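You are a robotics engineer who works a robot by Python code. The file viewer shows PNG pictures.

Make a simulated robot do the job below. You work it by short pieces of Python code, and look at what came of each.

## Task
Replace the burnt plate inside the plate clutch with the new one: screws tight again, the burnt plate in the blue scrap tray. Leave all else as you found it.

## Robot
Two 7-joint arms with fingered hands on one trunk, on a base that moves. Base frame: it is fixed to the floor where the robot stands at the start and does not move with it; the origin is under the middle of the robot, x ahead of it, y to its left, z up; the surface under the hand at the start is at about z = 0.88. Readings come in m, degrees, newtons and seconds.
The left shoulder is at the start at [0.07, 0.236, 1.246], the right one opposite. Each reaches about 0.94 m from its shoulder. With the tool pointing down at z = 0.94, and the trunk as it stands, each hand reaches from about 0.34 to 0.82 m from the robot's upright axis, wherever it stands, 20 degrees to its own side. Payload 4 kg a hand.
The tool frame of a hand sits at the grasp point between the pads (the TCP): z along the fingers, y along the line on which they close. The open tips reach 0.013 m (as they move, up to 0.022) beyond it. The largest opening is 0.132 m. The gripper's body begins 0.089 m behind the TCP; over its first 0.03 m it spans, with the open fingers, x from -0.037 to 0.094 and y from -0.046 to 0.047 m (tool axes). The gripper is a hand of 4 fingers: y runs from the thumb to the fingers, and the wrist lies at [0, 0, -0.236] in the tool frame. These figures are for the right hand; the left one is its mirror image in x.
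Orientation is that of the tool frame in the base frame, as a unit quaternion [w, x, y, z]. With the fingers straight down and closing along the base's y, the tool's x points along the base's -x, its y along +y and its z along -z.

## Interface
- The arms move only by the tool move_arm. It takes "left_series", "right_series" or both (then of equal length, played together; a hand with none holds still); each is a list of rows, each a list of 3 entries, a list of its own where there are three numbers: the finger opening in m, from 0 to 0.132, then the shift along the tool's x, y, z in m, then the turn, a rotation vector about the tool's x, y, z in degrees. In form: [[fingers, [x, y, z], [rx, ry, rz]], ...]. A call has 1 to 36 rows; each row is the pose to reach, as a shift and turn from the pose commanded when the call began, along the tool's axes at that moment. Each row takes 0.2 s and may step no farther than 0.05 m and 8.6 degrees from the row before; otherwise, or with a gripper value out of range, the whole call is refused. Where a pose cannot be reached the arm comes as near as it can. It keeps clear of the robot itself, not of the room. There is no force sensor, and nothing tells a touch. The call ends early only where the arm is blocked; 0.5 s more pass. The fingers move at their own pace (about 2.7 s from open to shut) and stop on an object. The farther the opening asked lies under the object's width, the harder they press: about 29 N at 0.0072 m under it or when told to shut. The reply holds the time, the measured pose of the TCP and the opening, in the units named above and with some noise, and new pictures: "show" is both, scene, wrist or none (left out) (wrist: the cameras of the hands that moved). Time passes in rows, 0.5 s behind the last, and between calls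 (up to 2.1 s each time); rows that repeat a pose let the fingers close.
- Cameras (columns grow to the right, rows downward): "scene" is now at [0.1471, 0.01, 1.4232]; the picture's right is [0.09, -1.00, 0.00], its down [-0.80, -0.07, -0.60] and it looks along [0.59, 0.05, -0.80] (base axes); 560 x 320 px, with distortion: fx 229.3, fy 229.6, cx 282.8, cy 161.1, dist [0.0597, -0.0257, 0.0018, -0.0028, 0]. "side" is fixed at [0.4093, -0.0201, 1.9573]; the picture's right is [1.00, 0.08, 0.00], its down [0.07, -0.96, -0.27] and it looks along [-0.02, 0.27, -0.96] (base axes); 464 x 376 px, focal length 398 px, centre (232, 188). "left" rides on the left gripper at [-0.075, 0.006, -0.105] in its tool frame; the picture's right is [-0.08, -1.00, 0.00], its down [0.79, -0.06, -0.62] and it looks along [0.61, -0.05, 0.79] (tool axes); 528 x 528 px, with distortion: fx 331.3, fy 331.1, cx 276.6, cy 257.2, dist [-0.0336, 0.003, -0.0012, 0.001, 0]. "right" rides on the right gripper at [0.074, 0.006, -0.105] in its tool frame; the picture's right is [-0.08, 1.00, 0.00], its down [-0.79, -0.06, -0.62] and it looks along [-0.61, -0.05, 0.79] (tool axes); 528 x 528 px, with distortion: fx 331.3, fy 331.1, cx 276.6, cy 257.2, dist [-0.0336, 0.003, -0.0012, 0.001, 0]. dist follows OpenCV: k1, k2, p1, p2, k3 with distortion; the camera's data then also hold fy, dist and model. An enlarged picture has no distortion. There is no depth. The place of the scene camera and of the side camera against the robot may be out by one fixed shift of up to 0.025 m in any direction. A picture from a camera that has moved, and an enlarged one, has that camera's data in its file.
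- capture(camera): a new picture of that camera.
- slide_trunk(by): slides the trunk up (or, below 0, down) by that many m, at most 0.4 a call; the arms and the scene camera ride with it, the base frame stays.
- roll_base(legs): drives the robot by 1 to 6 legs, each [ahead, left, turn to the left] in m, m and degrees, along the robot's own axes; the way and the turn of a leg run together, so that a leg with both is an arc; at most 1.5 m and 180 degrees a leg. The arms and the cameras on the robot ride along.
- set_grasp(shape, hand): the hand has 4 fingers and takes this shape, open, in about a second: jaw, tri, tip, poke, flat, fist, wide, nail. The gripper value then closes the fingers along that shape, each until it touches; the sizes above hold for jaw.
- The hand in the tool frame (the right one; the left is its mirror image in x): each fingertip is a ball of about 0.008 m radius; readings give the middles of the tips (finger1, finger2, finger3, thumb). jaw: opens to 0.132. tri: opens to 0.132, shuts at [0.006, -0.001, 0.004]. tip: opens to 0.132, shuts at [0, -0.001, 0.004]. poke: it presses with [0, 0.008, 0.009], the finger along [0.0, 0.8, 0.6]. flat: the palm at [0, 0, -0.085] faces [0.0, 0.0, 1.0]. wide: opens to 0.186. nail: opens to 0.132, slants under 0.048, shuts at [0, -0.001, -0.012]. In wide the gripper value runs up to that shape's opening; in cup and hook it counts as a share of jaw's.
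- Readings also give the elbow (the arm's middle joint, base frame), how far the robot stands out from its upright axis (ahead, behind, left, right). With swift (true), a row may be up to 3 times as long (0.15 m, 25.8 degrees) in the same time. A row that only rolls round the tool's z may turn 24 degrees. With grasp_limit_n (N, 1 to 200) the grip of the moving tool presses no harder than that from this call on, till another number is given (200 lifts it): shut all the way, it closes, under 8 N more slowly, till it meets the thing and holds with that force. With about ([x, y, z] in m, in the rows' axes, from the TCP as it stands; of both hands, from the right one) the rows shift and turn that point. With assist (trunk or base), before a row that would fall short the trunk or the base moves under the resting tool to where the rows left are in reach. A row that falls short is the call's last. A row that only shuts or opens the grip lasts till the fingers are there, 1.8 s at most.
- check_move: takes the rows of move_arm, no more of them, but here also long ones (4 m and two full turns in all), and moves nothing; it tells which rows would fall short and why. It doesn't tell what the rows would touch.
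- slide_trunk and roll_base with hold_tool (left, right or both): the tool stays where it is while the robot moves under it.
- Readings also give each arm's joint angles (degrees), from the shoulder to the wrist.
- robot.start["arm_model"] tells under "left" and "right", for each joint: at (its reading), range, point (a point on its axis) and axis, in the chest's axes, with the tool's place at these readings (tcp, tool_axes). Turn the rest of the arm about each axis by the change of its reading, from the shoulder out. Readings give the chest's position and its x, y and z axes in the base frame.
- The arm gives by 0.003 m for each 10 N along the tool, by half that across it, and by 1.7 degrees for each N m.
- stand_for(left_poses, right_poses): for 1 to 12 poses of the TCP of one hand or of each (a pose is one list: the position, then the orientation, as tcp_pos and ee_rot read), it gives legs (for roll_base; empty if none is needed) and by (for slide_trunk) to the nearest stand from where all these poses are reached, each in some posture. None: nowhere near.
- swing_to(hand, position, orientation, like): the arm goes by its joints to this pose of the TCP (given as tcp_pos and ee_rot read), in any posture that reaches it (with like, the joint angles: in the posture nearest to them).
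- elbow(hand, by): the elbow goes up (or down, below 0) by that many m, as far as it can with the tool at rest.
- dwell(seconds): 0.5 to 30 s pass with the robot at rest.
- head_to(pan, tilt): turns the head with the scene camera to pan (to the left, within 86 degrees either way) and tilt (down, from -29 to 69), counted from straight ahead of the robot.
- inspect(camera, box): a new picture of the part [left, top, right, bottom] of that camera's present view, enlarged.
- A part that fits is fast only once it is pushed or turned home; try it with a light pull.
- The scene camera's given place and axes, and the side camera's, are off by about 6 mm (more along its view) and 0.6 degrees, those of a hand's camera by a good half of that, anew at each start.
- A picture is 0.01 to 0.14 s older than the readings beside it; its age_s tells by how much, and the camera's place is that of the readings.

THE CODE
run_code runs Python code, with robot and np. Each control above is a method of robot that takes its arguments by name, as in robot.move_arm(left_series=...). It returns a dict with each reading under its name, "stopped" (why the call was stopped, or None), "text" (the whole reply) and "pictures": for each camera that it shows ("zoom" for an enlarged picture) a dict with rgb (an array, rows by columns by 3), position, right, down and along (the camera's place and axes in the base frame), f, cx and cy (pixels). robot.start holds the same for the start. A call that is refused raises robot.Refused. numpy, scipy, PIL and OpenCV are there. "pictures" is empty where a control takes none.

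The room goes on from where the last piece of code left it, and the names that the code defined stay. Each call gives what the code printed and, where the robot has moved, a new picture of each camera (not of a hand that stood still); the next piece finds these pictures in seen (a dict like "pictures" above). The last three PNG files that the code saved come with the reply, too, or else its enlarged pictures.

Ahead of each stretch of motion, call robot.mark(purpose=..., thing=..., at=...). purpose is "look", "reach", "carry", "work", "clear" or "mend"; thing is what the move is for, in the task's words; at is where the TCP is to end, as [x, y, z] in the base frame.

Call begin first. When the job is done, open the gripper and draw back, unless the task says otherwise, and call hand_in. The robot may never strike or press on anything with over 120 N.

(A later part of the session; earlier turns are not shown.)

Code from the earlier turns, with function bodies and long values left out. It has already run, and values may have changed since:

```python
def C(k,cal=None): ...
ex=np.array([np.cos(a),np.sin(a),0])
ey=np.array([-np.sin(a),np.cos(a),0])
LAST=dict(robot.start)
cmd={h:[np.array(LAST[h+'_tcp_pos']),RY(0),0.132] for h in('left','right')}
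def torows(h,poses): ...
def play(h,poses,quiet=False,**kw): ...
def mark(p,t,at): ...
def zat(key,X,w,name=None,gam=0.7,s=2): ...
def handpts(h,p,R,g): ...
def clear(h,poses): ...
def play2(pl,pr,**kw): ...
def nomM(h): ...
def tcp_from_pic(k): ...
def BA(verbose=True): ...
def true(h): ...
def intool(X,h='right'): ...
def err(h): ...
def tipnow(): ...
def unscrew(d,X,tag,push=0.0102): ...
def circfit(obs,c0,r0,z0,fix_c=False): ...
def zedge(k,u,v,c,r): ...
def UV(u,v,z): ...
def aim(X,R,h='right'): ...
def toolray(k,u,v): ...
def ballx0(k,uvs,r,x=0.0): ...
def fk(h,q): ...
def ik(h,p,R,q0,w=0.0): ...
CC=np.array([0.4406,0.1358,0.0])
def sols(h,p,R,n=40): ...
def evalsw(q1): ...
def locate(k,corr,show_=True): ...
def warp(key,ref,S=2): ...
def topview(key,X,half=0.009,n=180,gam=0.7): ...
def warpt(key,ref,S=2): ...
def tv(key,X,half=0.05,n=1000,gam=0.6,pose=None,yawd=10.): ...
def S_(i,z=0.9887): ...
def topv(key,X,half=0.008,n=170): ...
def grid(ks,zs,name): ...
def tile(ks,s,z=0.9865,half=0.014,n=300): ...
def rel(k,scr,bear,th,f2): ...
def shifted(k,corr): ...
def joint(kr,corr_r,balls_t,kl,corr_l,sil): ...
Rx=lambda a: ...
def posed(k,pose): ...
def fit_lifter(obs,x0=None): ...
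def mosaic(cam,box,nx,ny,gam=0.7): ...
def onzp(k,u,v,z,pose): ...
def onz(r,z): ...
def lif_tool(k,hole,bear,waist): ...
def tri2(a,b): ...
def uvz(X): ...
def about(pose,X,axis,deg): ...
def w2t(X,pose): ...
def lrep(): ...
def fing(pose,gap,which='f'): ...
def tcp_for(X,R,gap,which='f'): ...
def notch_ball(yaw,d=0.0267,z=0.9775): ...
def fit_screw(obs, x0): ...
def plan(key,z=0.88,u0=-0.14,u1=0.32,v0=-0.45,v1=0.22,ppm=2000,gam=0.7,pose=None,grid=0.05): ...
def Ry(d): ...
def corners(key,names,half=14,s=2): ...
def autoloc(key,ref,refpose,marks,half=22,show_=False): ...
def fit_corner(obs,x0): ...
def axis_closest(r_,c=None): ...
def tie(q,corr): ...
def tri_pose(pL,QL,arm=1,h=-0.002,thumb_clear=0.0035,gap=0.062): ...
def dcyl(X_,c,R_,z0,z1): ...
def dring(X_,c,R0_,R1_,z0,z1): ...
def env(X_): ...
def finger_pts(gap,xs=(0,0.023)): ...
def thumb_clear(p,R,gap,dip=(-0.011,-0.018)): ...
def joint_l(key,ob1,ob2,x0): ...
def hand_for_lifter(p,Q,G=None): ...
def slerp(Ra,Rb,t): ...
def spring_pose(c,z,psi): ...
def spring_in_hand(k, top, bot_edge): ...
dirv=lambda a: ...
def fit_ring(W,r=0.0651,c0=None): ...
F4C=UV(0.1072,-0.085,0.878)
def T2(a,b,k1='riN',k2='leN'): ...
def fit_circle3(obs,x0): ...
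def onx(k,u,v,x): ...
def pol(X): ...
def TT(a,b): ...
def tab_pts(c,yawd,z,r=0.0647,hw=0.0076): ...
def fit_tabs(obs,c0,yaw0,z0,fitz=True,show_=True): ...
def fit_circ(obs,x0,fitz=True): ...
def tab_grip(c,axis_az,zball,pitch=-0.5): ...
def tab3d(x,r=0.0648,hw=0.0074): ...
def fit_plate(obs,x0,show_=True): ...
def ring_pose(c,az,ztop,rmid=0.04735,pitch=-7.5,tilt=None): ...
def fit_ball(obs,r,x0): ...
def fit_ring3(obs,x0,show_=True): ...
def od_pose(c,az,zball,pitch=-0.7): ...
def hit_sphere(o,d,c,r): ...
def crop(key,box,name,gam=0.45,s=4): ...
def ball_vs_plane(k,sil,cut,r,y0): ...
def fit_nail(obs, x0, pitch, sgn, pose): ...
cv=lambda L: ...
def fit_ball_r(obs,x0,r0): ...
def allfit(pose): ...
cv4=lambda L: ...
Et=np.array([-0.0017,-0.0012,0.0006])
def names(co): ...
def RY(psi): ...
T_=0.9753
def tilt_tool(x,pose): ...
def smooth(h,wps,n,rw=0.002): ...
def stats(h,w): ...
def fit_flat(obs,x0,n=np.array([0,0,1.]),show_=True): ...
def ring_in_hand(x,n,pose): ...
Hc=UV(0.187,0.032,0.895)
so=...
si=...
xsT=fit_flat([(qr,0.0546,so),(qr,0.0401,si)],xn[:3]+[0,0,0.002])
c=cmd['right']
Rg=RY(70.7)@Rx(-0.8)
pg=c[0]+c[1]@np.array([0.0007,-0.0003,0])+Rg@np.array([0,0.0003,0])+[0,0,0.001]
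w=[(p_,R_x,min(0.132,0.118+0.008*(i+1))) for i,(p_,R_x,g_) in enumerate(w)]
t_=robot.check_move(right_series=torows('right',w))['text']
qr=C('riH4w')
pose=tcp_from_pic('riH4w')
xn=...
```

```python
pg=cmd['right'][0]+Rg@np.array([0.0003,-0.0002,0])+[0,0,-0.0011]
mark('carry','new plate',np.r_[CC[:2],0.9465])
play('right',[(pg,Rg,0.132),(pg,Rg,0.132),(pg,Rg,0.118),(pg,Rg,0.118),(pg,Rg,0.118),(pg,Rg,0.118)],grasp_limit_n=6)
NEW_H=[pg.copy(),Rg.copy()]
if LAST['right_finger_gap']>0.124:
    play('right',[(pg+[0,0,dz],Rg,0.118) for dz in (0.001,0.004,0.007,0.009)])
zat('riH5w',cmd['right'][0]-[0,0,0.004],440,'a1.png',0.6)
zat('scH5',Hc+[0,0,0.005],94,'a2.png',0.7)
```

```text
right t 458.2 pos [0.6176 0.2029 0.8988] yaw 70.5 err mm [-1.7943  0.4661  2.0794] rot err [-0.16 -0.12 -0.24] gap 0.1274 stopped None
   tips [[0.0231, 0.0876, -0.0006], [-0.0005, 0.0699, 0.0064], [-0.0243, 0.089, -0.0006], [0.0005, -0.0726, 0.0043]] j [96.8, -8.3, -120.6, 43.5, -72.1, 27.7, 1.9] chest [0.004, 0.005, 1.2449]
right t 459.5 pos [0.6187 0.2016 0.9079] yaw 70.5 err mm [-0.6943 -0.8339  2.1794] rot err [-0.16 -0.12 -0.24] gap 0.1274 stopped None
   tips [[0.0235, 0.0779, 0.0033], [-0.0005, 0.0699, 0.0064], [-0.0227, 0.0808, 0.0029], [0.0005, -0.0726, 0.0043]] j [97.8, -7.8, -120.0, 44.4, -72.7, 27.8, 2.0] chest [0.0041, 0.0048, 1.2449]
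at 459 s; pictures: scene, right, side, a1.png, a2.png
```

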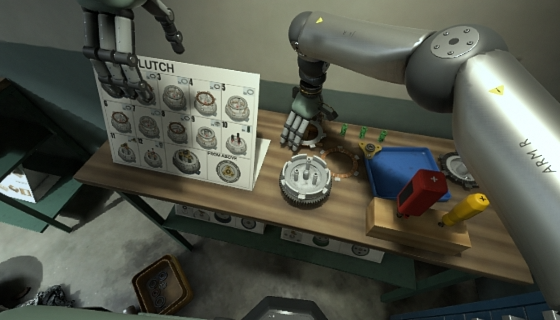

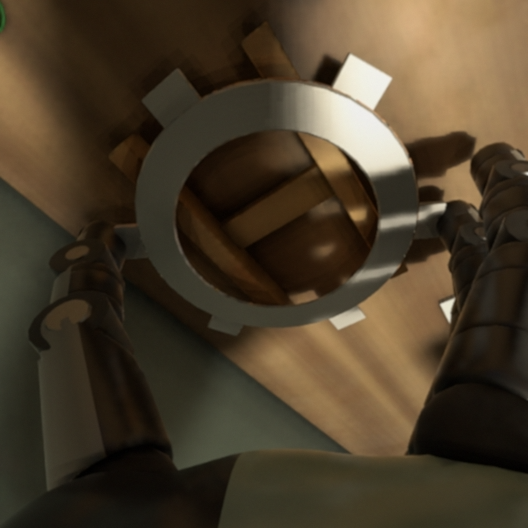

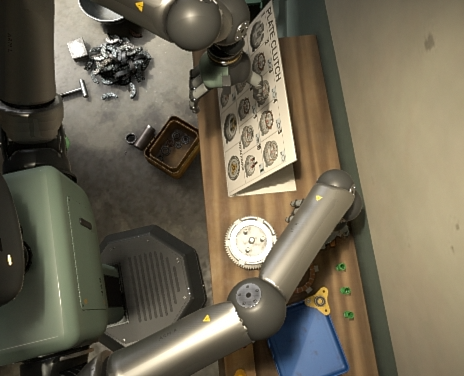

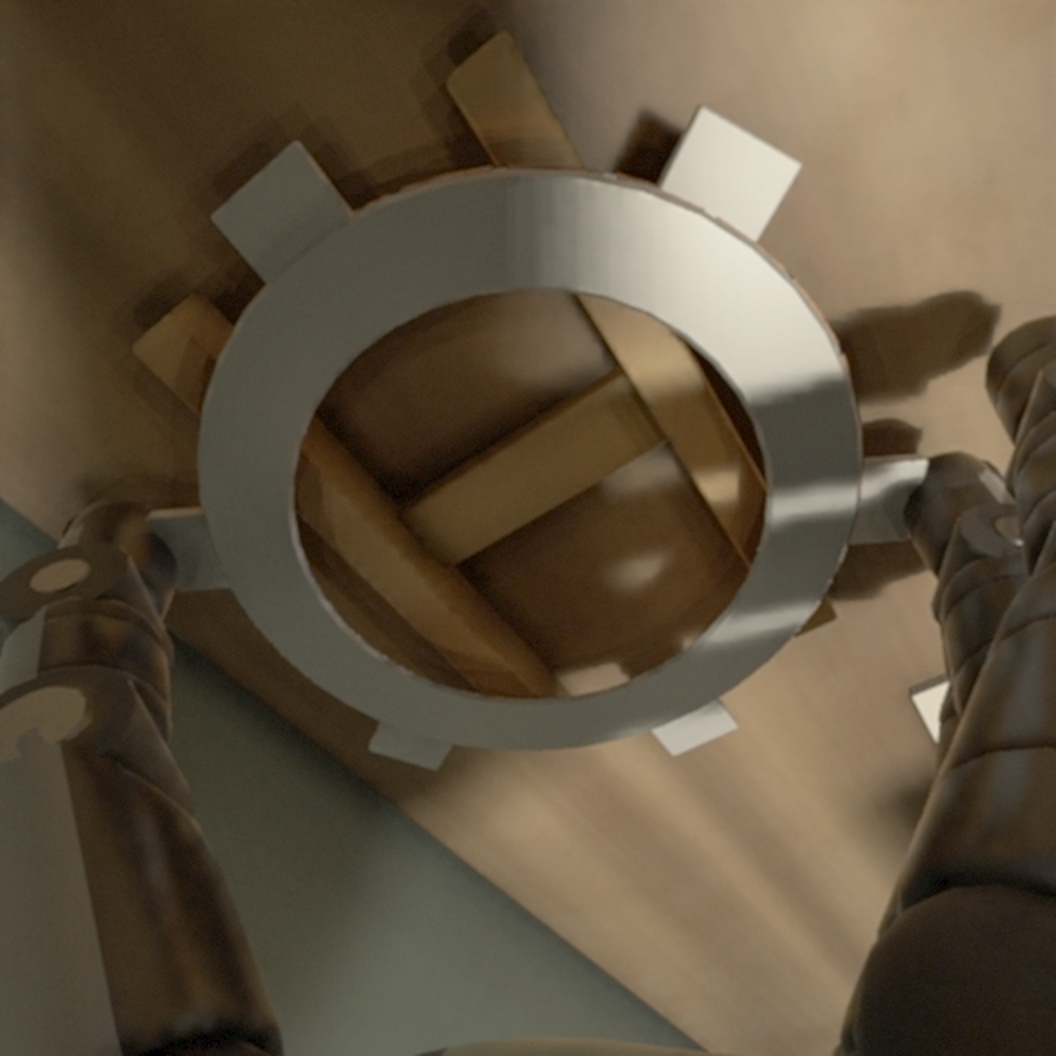

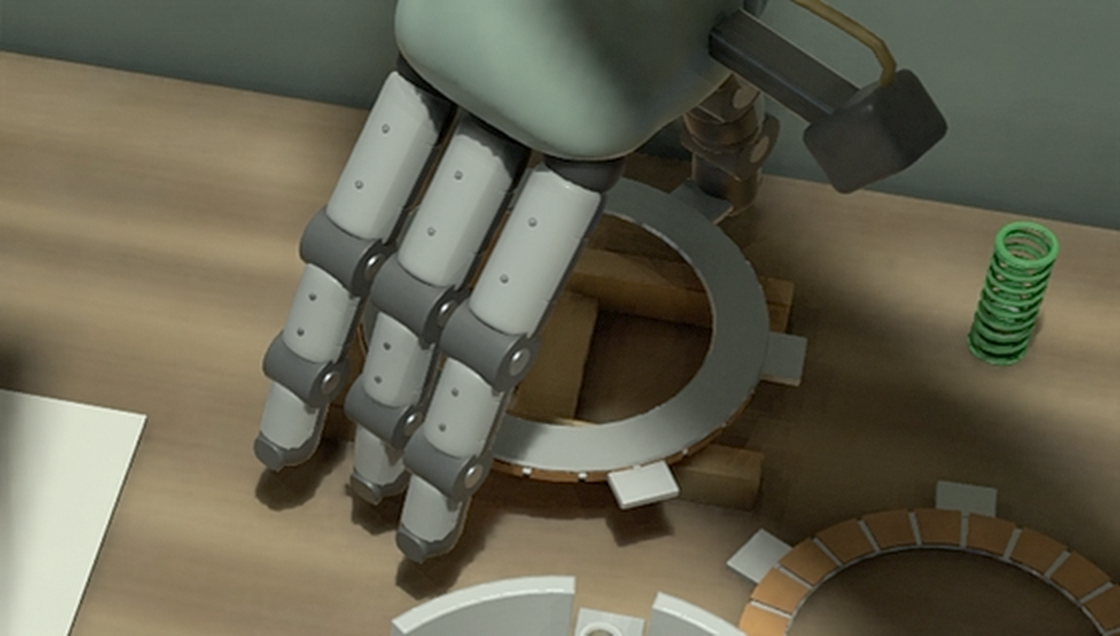

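```python
Rb=RY(100.3)@Rx(-0.8)
pb=np.r_[CC[:2]-Et[:2],0.9655]
c=cmd['right']
w=smooth('right',[(c[0]+[0,0,0.045],RY(76)@Rx(-0.8),0.118),(UV(0.16,0.025,0.992),RY(84)@Rx(-0.8),0.118),(UV(0.09,0.012,1.003),RY(93)@Rx(-0.8),0.118),(np.r_[pb[:2]+0.012*ex[:2],0.998],Rb,0.118),(np.r_[pb[:2],0.984],Rb,0.118),(pb,Rb,0.118)],28)
stats('right',w);t_=robot.check_move(right_series=torows('right',w))['text'];print(t_)
print([ (round(uvz(p_)[0]),round(uvz(p_)[2])) for p_,_,_ in w])
if t_.startswith('every row'):
    play('right',w)
    X=np.array([CC[0],CC[1],0.957])
    zat('riC1w',X,440,'a1.png',0.7)
    zat('leC1',X,130,'a3.png',0.6)
```

```text
rows 28 max step 0.0199 max turn 2.57 max horiz acc 0.15
every row is in reach
right fingertips at the last pose, as now bent (base frame): [[0.368, 0.1, 0.963], [0.372, 0.125, 0.961], [0.357, 0.145, 0.964], [0.513, 0.15, 0.962]]
[(188, 906), (188, 908), (188, 910), (188, 915), (188, 921), (188, 928), (188, 938), (188, 948), (186, 961), (178, 976), (166, 988), (154, 994), (137, 998), (118, 1001), (98, 1003), (80, 1003), (62, 1002), (45, 1002), (30, 1000), (18, 999), (9, 995), (2, 987), (2, 980), (2, 974), (2, 970), (2, 967), (2, 966), (2, 966)]
right t 465.2 pos [0.4397 0.1364 0.9672] yaw 100.2 err mm [-2.6 -0.6  1.7] rot err [-0.27  0.15 -0.07] gap 0.128 stopped None
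   tips [[0.0235, 0.0779, 0.0033], [-0.0003, 0.0702, 0.0064], [-0.023, 0.0768, 0.0038], [0.0005, -0.0726, 0.0043]] j [112.7, 10.9, -111.1, 105.4, -68.1, 18.0, 11.4] chest [0.0037, 0.0022, 1.247]
at 465 s; pictures: scene, right, side, a1.png, a3.png
```

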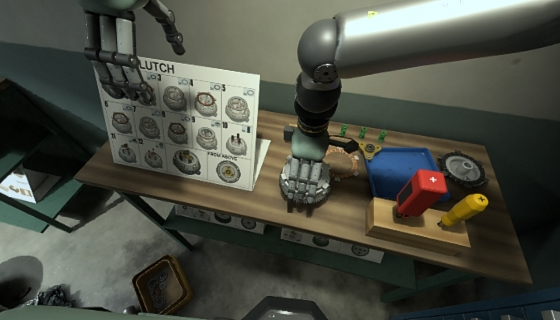

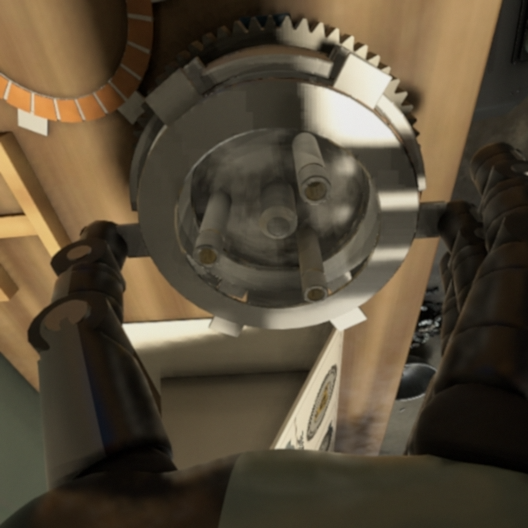

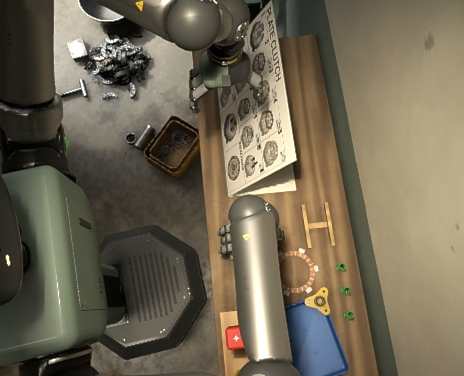

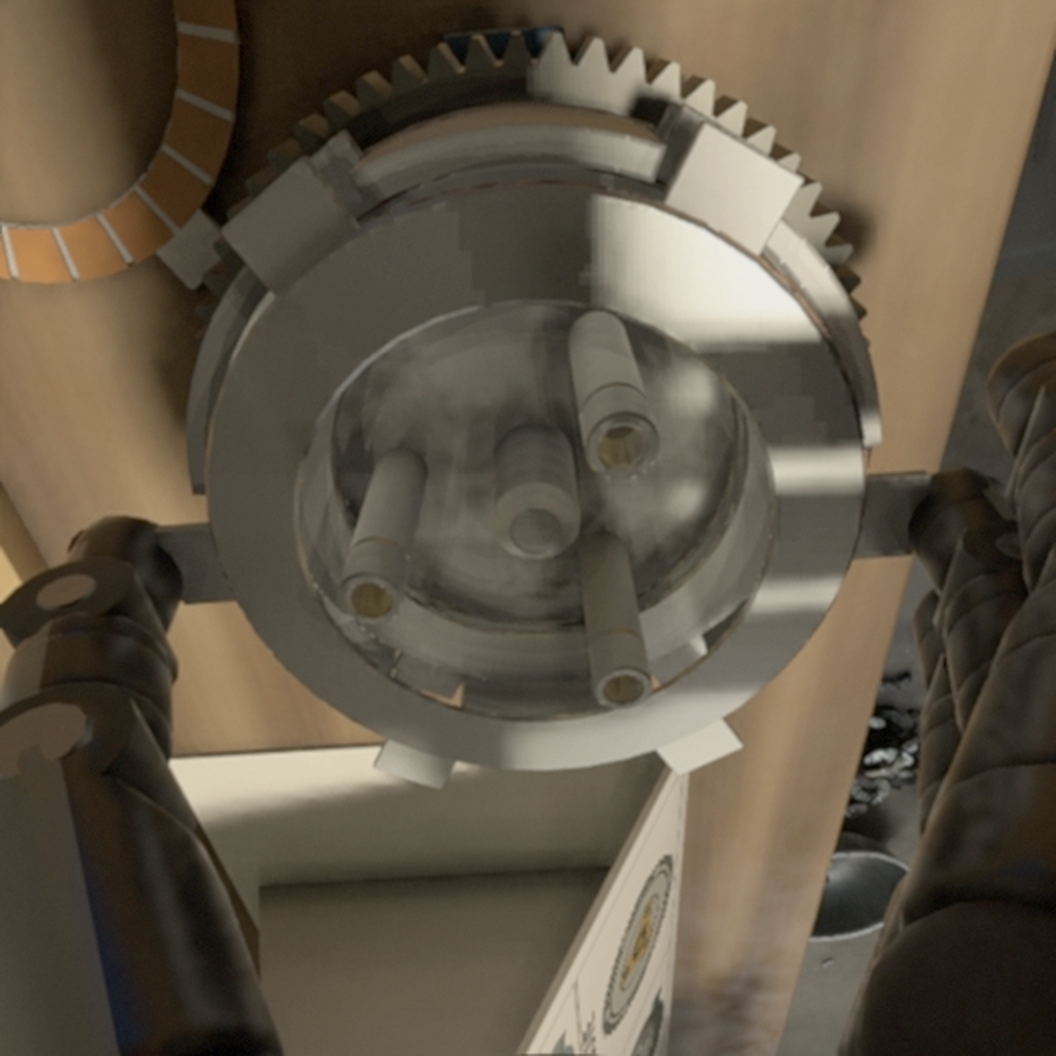

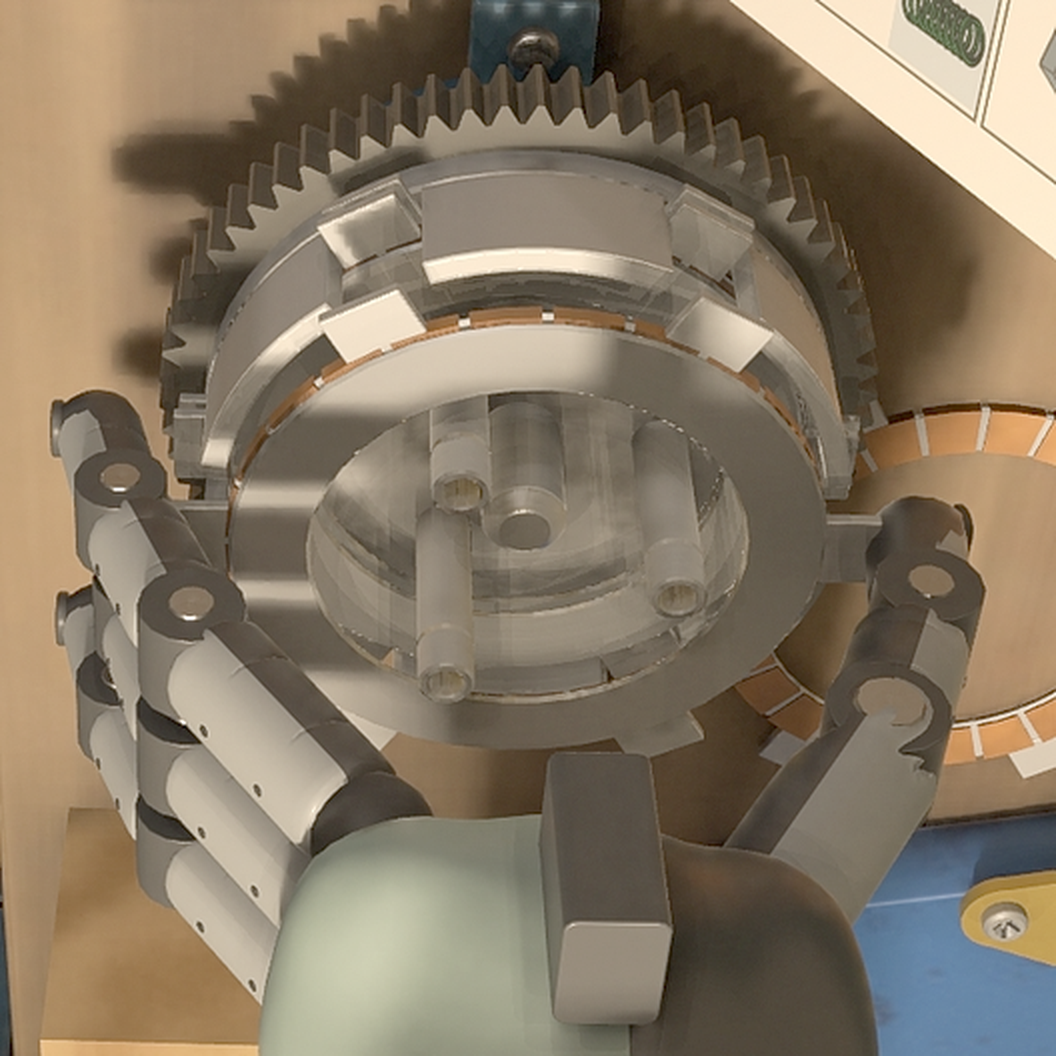

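```python
pose=locate('riC1w',[(S_(0,T_),372,599),(S_(2,T_),620,446),(S_(1,T_),623,688)])
print('true-cmd',(pose[0]-cmd['right'][0])*1000, 'tcp',uvz(pose[0]))
qr=posed('riC1w',pose)
ql=tie(C('leC1'),[(S_(1,T_),462,492),(S_(0,T_),677,597),(S_(2,T_),446,681)])
xn=fit_plate([(qr,[(705,122),(803,181),(306,159),(221,233),(374,765),(441,788),(744,745),(681,775),(184,603)]),(ql,[(320,323),(397,293),(699,301),(773,334),(706,736),(634,762)])],np.r_[CC[:2],0.963,0,0,10])
print('new in tool',w2t(xn[:3],pose)*1000,tilt_tool(xn,pose))
xsT,nT=fit_ring3([(qr,0.0546,[(207,490),(220,400),(262,315),(340,240),(440,198),(540,188),(640,203),(740,250),(815,322),(860,420),(865,500),(835,605),(780,675),(690,738),(540,770),(430,757),(330,712),(250,635)]),(ql,0.0546,[(229,530),(245,470),(300,400),(400,347),(520,327),(640,342),(740,390),(810,465),(827,540),(790,630),(700,708),(520,748)])],np.r_[xn[:3],0,0])
```

```text
locate: shift mm [0.9486 0.5136 0.9058] yaw -0.49 res [-1.1  0.   0.7  0.9  0.2 -1.2]
true-cmd [-2.0397 -1.468   1.5108] tcp [ -0.4  -0.2 967. ]
tie mm [0.69 0.57] [-0.2 -0.8  0.5  0.1 -0.3  0.7]
plate: centre [ -0.2  -0.1 962.9] tilt [2.67 1.52] yaw 10.36 res [-0.2 -1.5 -1.8 -3.7 -4.7  1.   1.9 -1.8  2.1  2.9 -0.2  0.4 -0.2  3.  -0.1  0.8  2.2  0.1 -0.2  0.1  0.1 -1.8  5.4 -2.8  0.8 -0.7 -5.4  2.9 -2.2
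  0.5]
new in tool [-0.0833 -0.2061  4.0996] [ 3.13 -0.04]
ring: centre [ -0.2  -0.3 964.7] slope up along u,v (deg) [0.4 3.2] res [-0.2 -0.1  0.2  0.5  0.1 -0.3 -0.4 -0.4 -0.2  0.1  0.1  0.5  0.1  0.1 -1.  -0.5  0.1  0.6 -0.4 -0.1  0.4  0.2 -0.1 -0.3 -0.6  0.   0.3 -0.4  0.3
 -0.3]
at 465 s; pictures: none, as the robot has not moved
```

```python
c=cmd['right'];p_=c[0]+0.0002*ex+0.0002*ey+[0,0,-0.0203]
Rb2=RY(100.4)@Rx(-0.6)@Ry(2.8)
mark('carry','new plate',p_)
play('right',smooth('right',[(p_+[0,0,0.013],Rb2,0.118),(p_+[0,0,0.004],Rb2,0.118),(p_,RY(100.4)@Rx(-0.6)@Ry(2.0),0.118)],11))
zat('riC2w',X,440,'a1.png',0.7)
zat('leC2',X,130,'a3.png',0.6)
```

```text
right t 467.9 pos [0.4412 0.1369 0.9472] yaw 100.2 err mm [-1.2622 -0.3317  2.    ] rot err [-0.05 -0.1  -0.18] gap 0.1254 stopped None
   tips [[0.0235, 0.0779, 0.0033], [-0.0002, 0.0673, 0.0057], [-0.023, 0.0768, 0.0038], [-0.0006, -0.0715, 0.0044]] j [111.0, 8.5, -112.6, 103.8, -68.5, 16.4, 11.6] chest [0.0034, 0.0022, 1.2471]
at 468 s; pictures: scene, right, side, a1.png, a3.png
```

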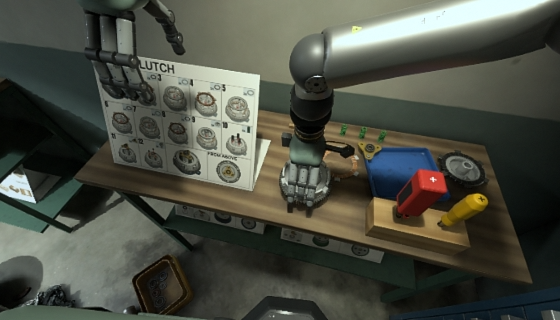

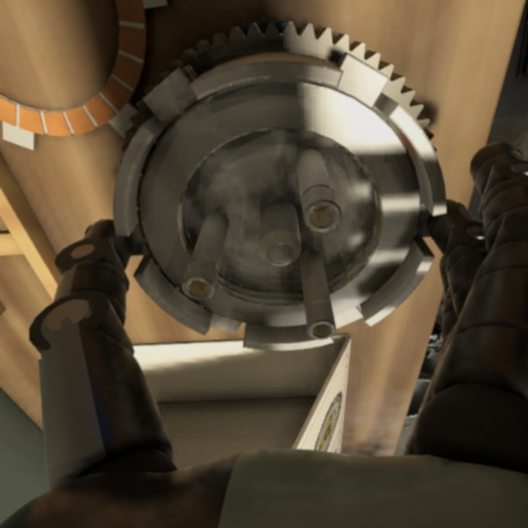

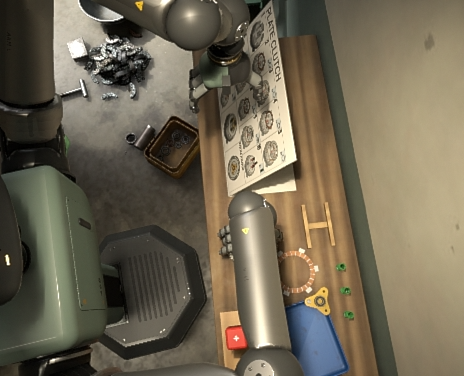

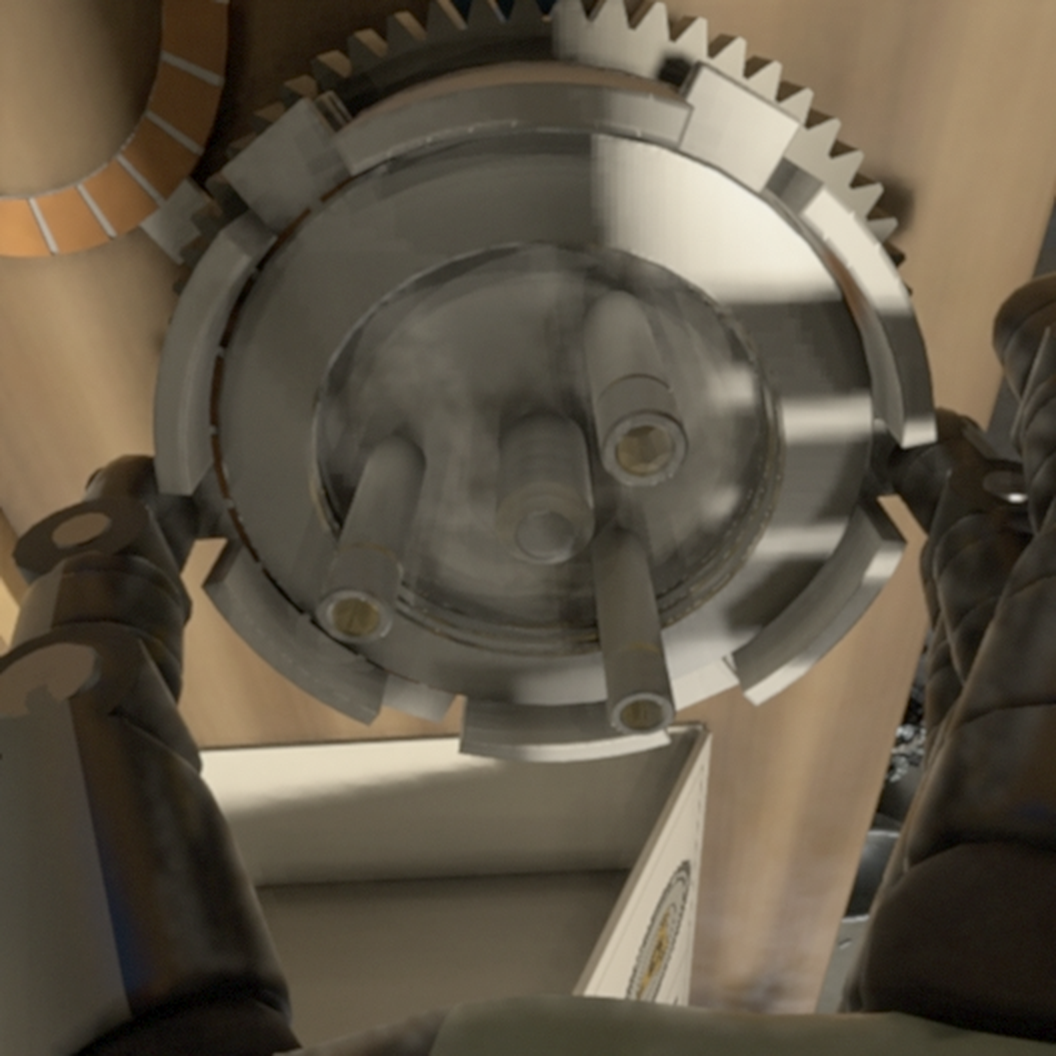

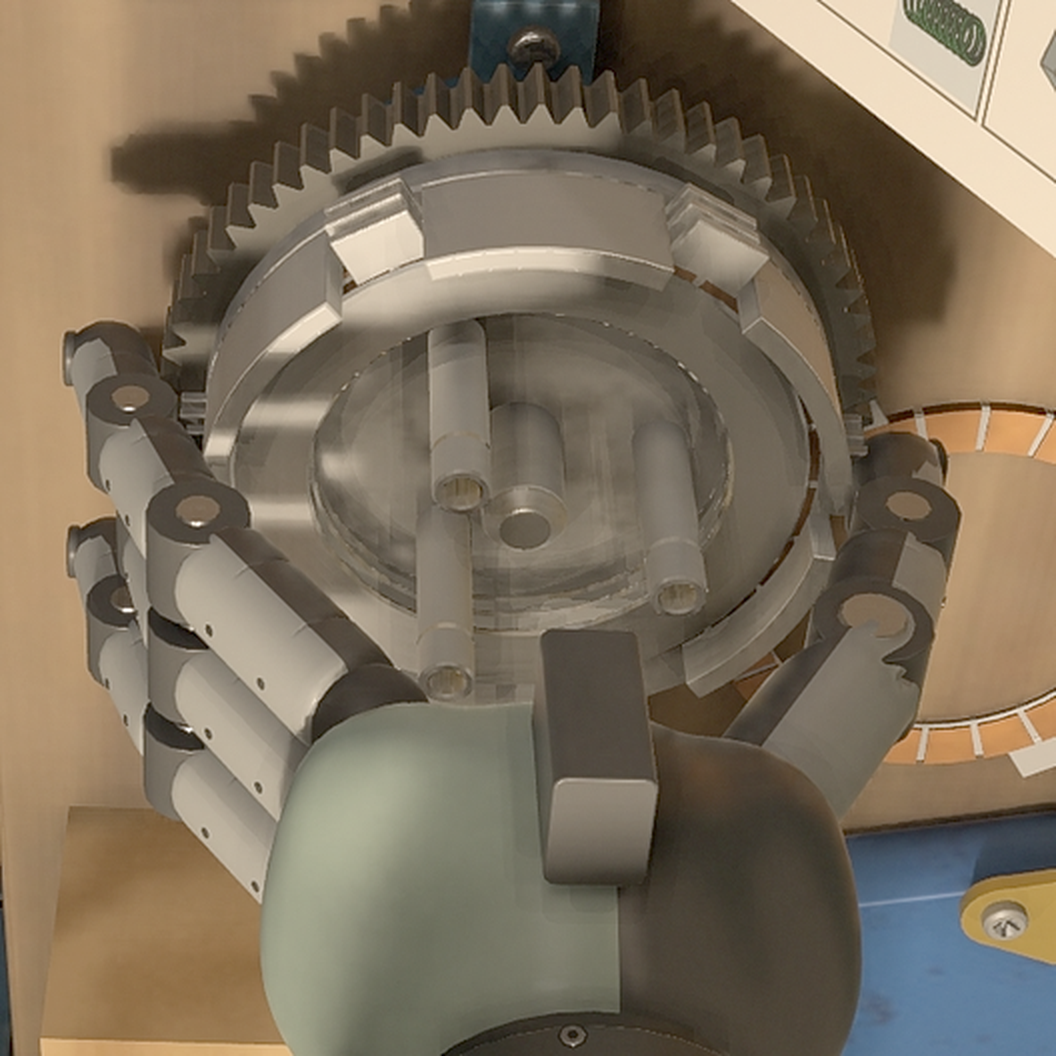

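```python
c=cmd['right'];NEW_SEAT=[c[0].copy(),c[1].copy()]
p_=c[0]+[0,0,-0.0008];Rb3=RY(100.4)@Rx(-0.6)@Ry(1.0)
mark('clear','new plate',p_+[0,0,0.05])
play('right',[(p_,Rb3,0.118),(p_,Rb3,0.132),(p_,Rb3,0.132),(p_,Rb3,0.132)],quiet=True)
play('right',[(p_+[0,0,dz],Rb3,0.132) for dz in (0.003,0.010,0.020,0.030)])
zat('riC3w',X,440,'a1.png',0.7)
zat('leC3',X,130,'a3.png',0.6)
zat('scC3',UV(0.06,-0.08,0.89),130,'a2.png',0.7)
```

```text
right t 471.4 pos [0.4394 0.1369 0.9754] yaw 100.2 err mm [-3.0622 -0.3317  1.    ] rot err [-0.14 -0.28 -0.17] gap 0.1317 stopped None
   tips [[0.0232, 0.0988, -0.0094], [-0.0002, 0.0731, 0.0051], [-0.0227, 0.0985, -0.009], [-0.0004, -0.075, 0.0038]] j [113.4, 10.3, -110.3, 105.2, -69.7, 18.5, 11.6] chest [0.0035, 0.002, 1.247]
at 471 s; pictures: scene, right, side, a1.png, a3.png, a2.png
```

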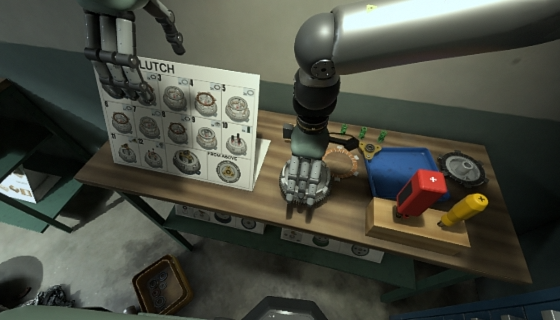

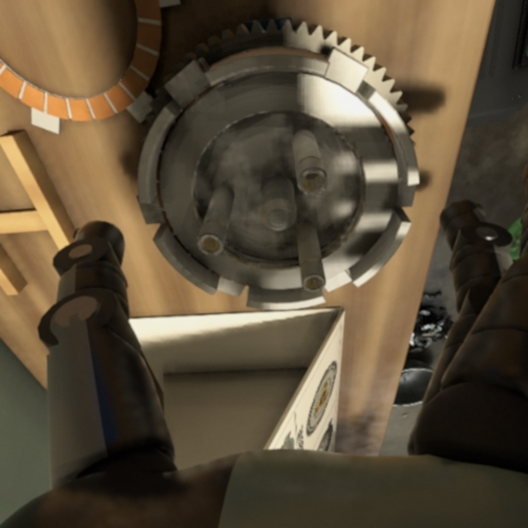

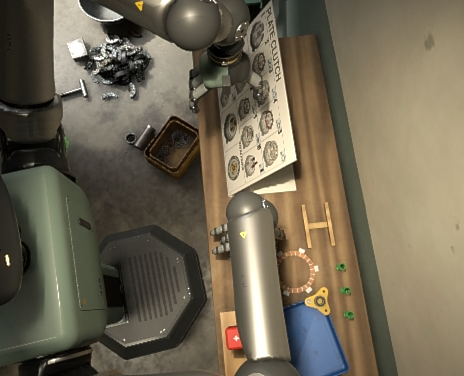

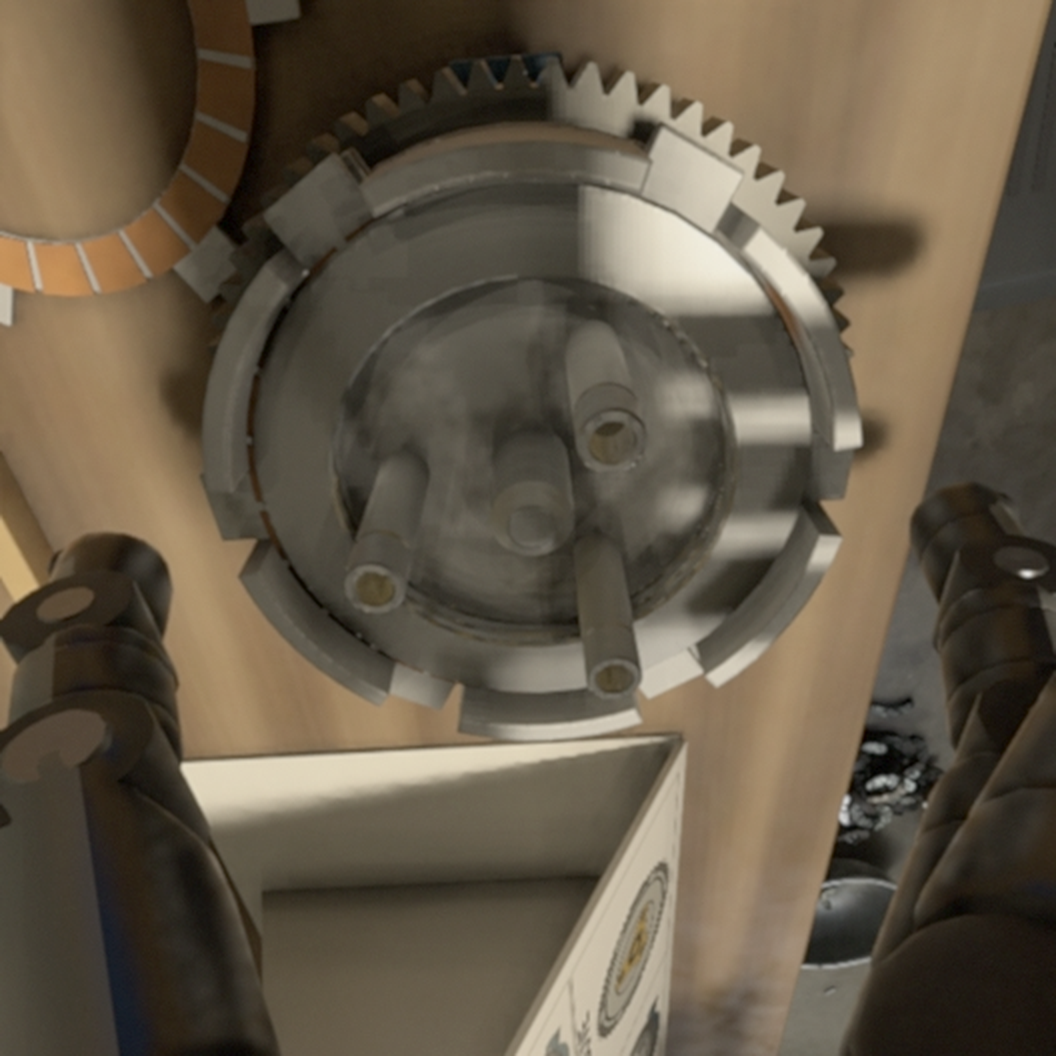

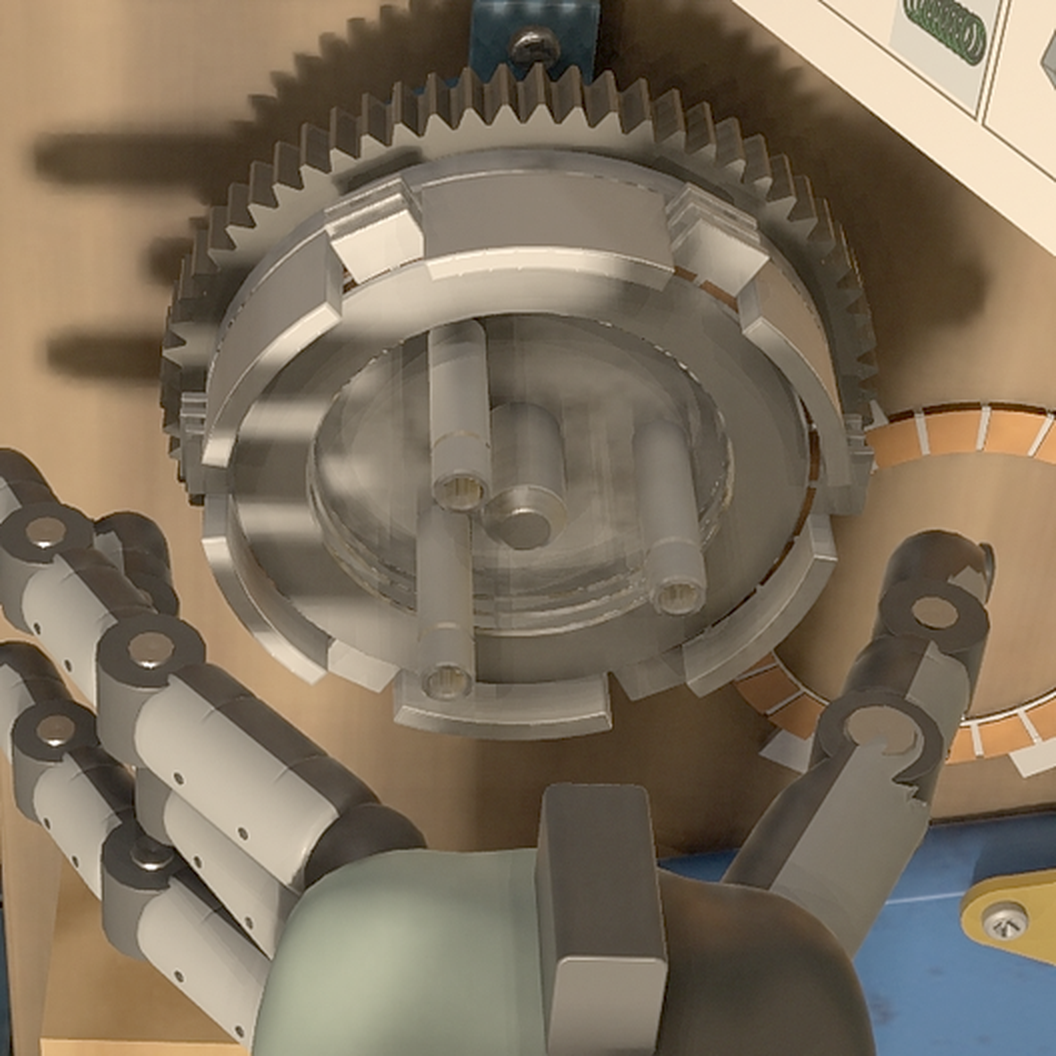

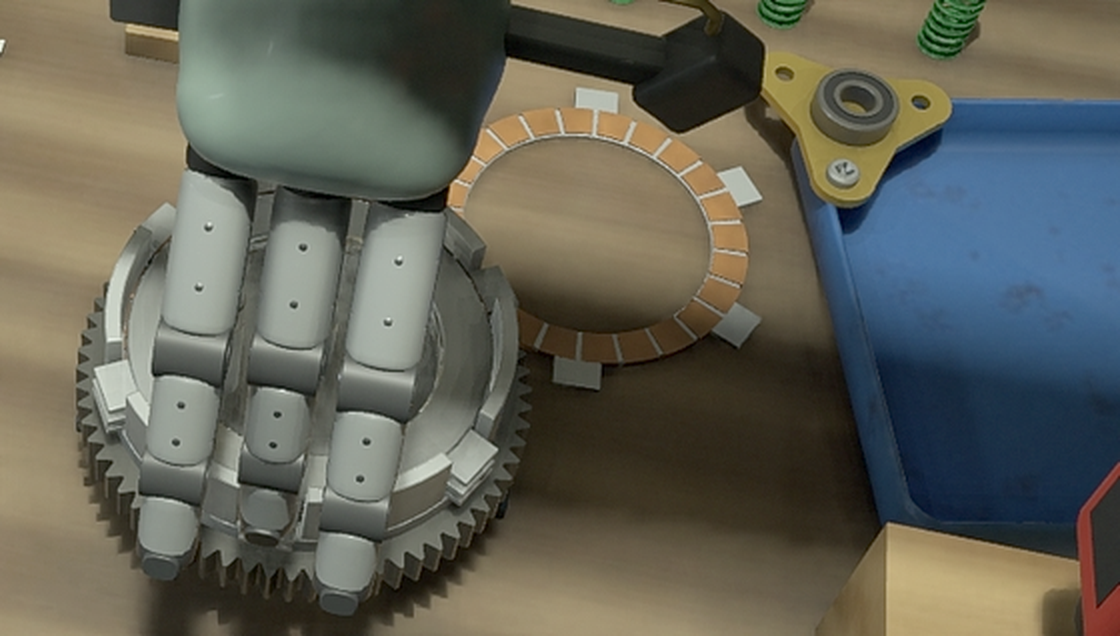

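```python
print(uvz(F4C))
Rf=RY(116)@Rx(-0.3)
pf=np.r_[F4C[:2]-Et[:2],0.8808+0.0125+0.012]
mark('reach','top lined plate',pf-[0,0,0.012])
c=cmd['right']
w=smooth('right',[(c[0]+[0,0,0.016],RY(102),0.132),(UV(0.03,-0.025,0.998),RY(106),0.12),(UV(0.092,-0.073,0.992),RY(114),0.09),(np.r_[pf[:2],0.96],Rf,0.079),(pf,Rf,0.079)],16)
stats('right',w);t_=robot.check_move(right_series=torows('right',w))['text'];print(t_)
print([ tuple(np.round(uvz(p_))) for p_,_,_ in w])
if t_.startswith('every row'):
    play('right',w,grasp_limit_n=10)
    Fc=np.r_[F4C[:2],0.8803]
    zat('riF1w',Fc,440,'a1.png',0.6)
    zat('leF1',Fc,130,'a3.png',0.6)
    zat('scF1',UV(0.07,-0.1,0.89),110,'a2.png',0.7)
```

```text
[107.2 -85.  878. ]
rows 16 max step 0.0271 max turn 2.63 max horiz acc 0.38
every row is in reach
right fingertips at the last pose, as now bent (base frame): [[0.482, 0.008, 0.916], [0.496, 0.04, 0.902], [0.463, 0.05, 0.916], [0.629, 0.105, 0.902]]
[(np.float64(2.0), np.float64(1.0), np.float64(976.0)), (np.float64(2.0), np.float64(1.0), np.float64(980.0)), (np.float64(2.0), np.float64(1.0), np.float64(988.0)), (np.float64(5.0), np.float64(-1.0), np.float64(993.0)), (np.float64(18.0), np.float64(-14.0), np.float64(997.0)), (np.float64(36.0), np.float64(-30.0), np.float64(998.0)), (np.float64(57.0), np.float64(-47.0), np.float64(997.0)), (np.float64(78.0), np.float64(-63.0), np.float64(995.0)), (np.float64(95.0), np.float64(-75.0), np.float64(990.0)), (np.float64(108.0), np.float64(-83.0), np.float64(968.0)), (np.float64(109.0), np.float64(-84.0), np.float64(948.0)), (np.float64(109.0), np.float64(-84.0), np.float64(932.0)), (np.float64(109.0), np.float64(-84.0), np.float64(919.0)), (np.float64(109.0), np.float64(-84.0), np.float64(911.0)), (np.float64(109.0), np.float64(-84.0), np.float64(906.0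)), (np.float64(109.0), np.float64(-84.0), np.float64(905.0))]
right t 474.9 pos [0.562  0.0712 0.9067] yaw 115.7 err mm [-0.6315 -0.7064  1.4   ] rot err [-0.06 -0.15 -0.27] gap 0.0784 stopped None
   tips [[0.023, 0.0976, -0.0079], [-0.0007, 0.0464, 0.0049], [-0.0233, 0.0988, -0.0092], [-0.0002, -0.0496, 0.0037]] j [109.0, 17.8, -123.9, 92.7, -61.4, 16.9, -23.9] chest [0.0046, 0.0019, 1.2464]
at 475 s; pictures: scene, right, side, a1.png, a3.png, a2.png
```

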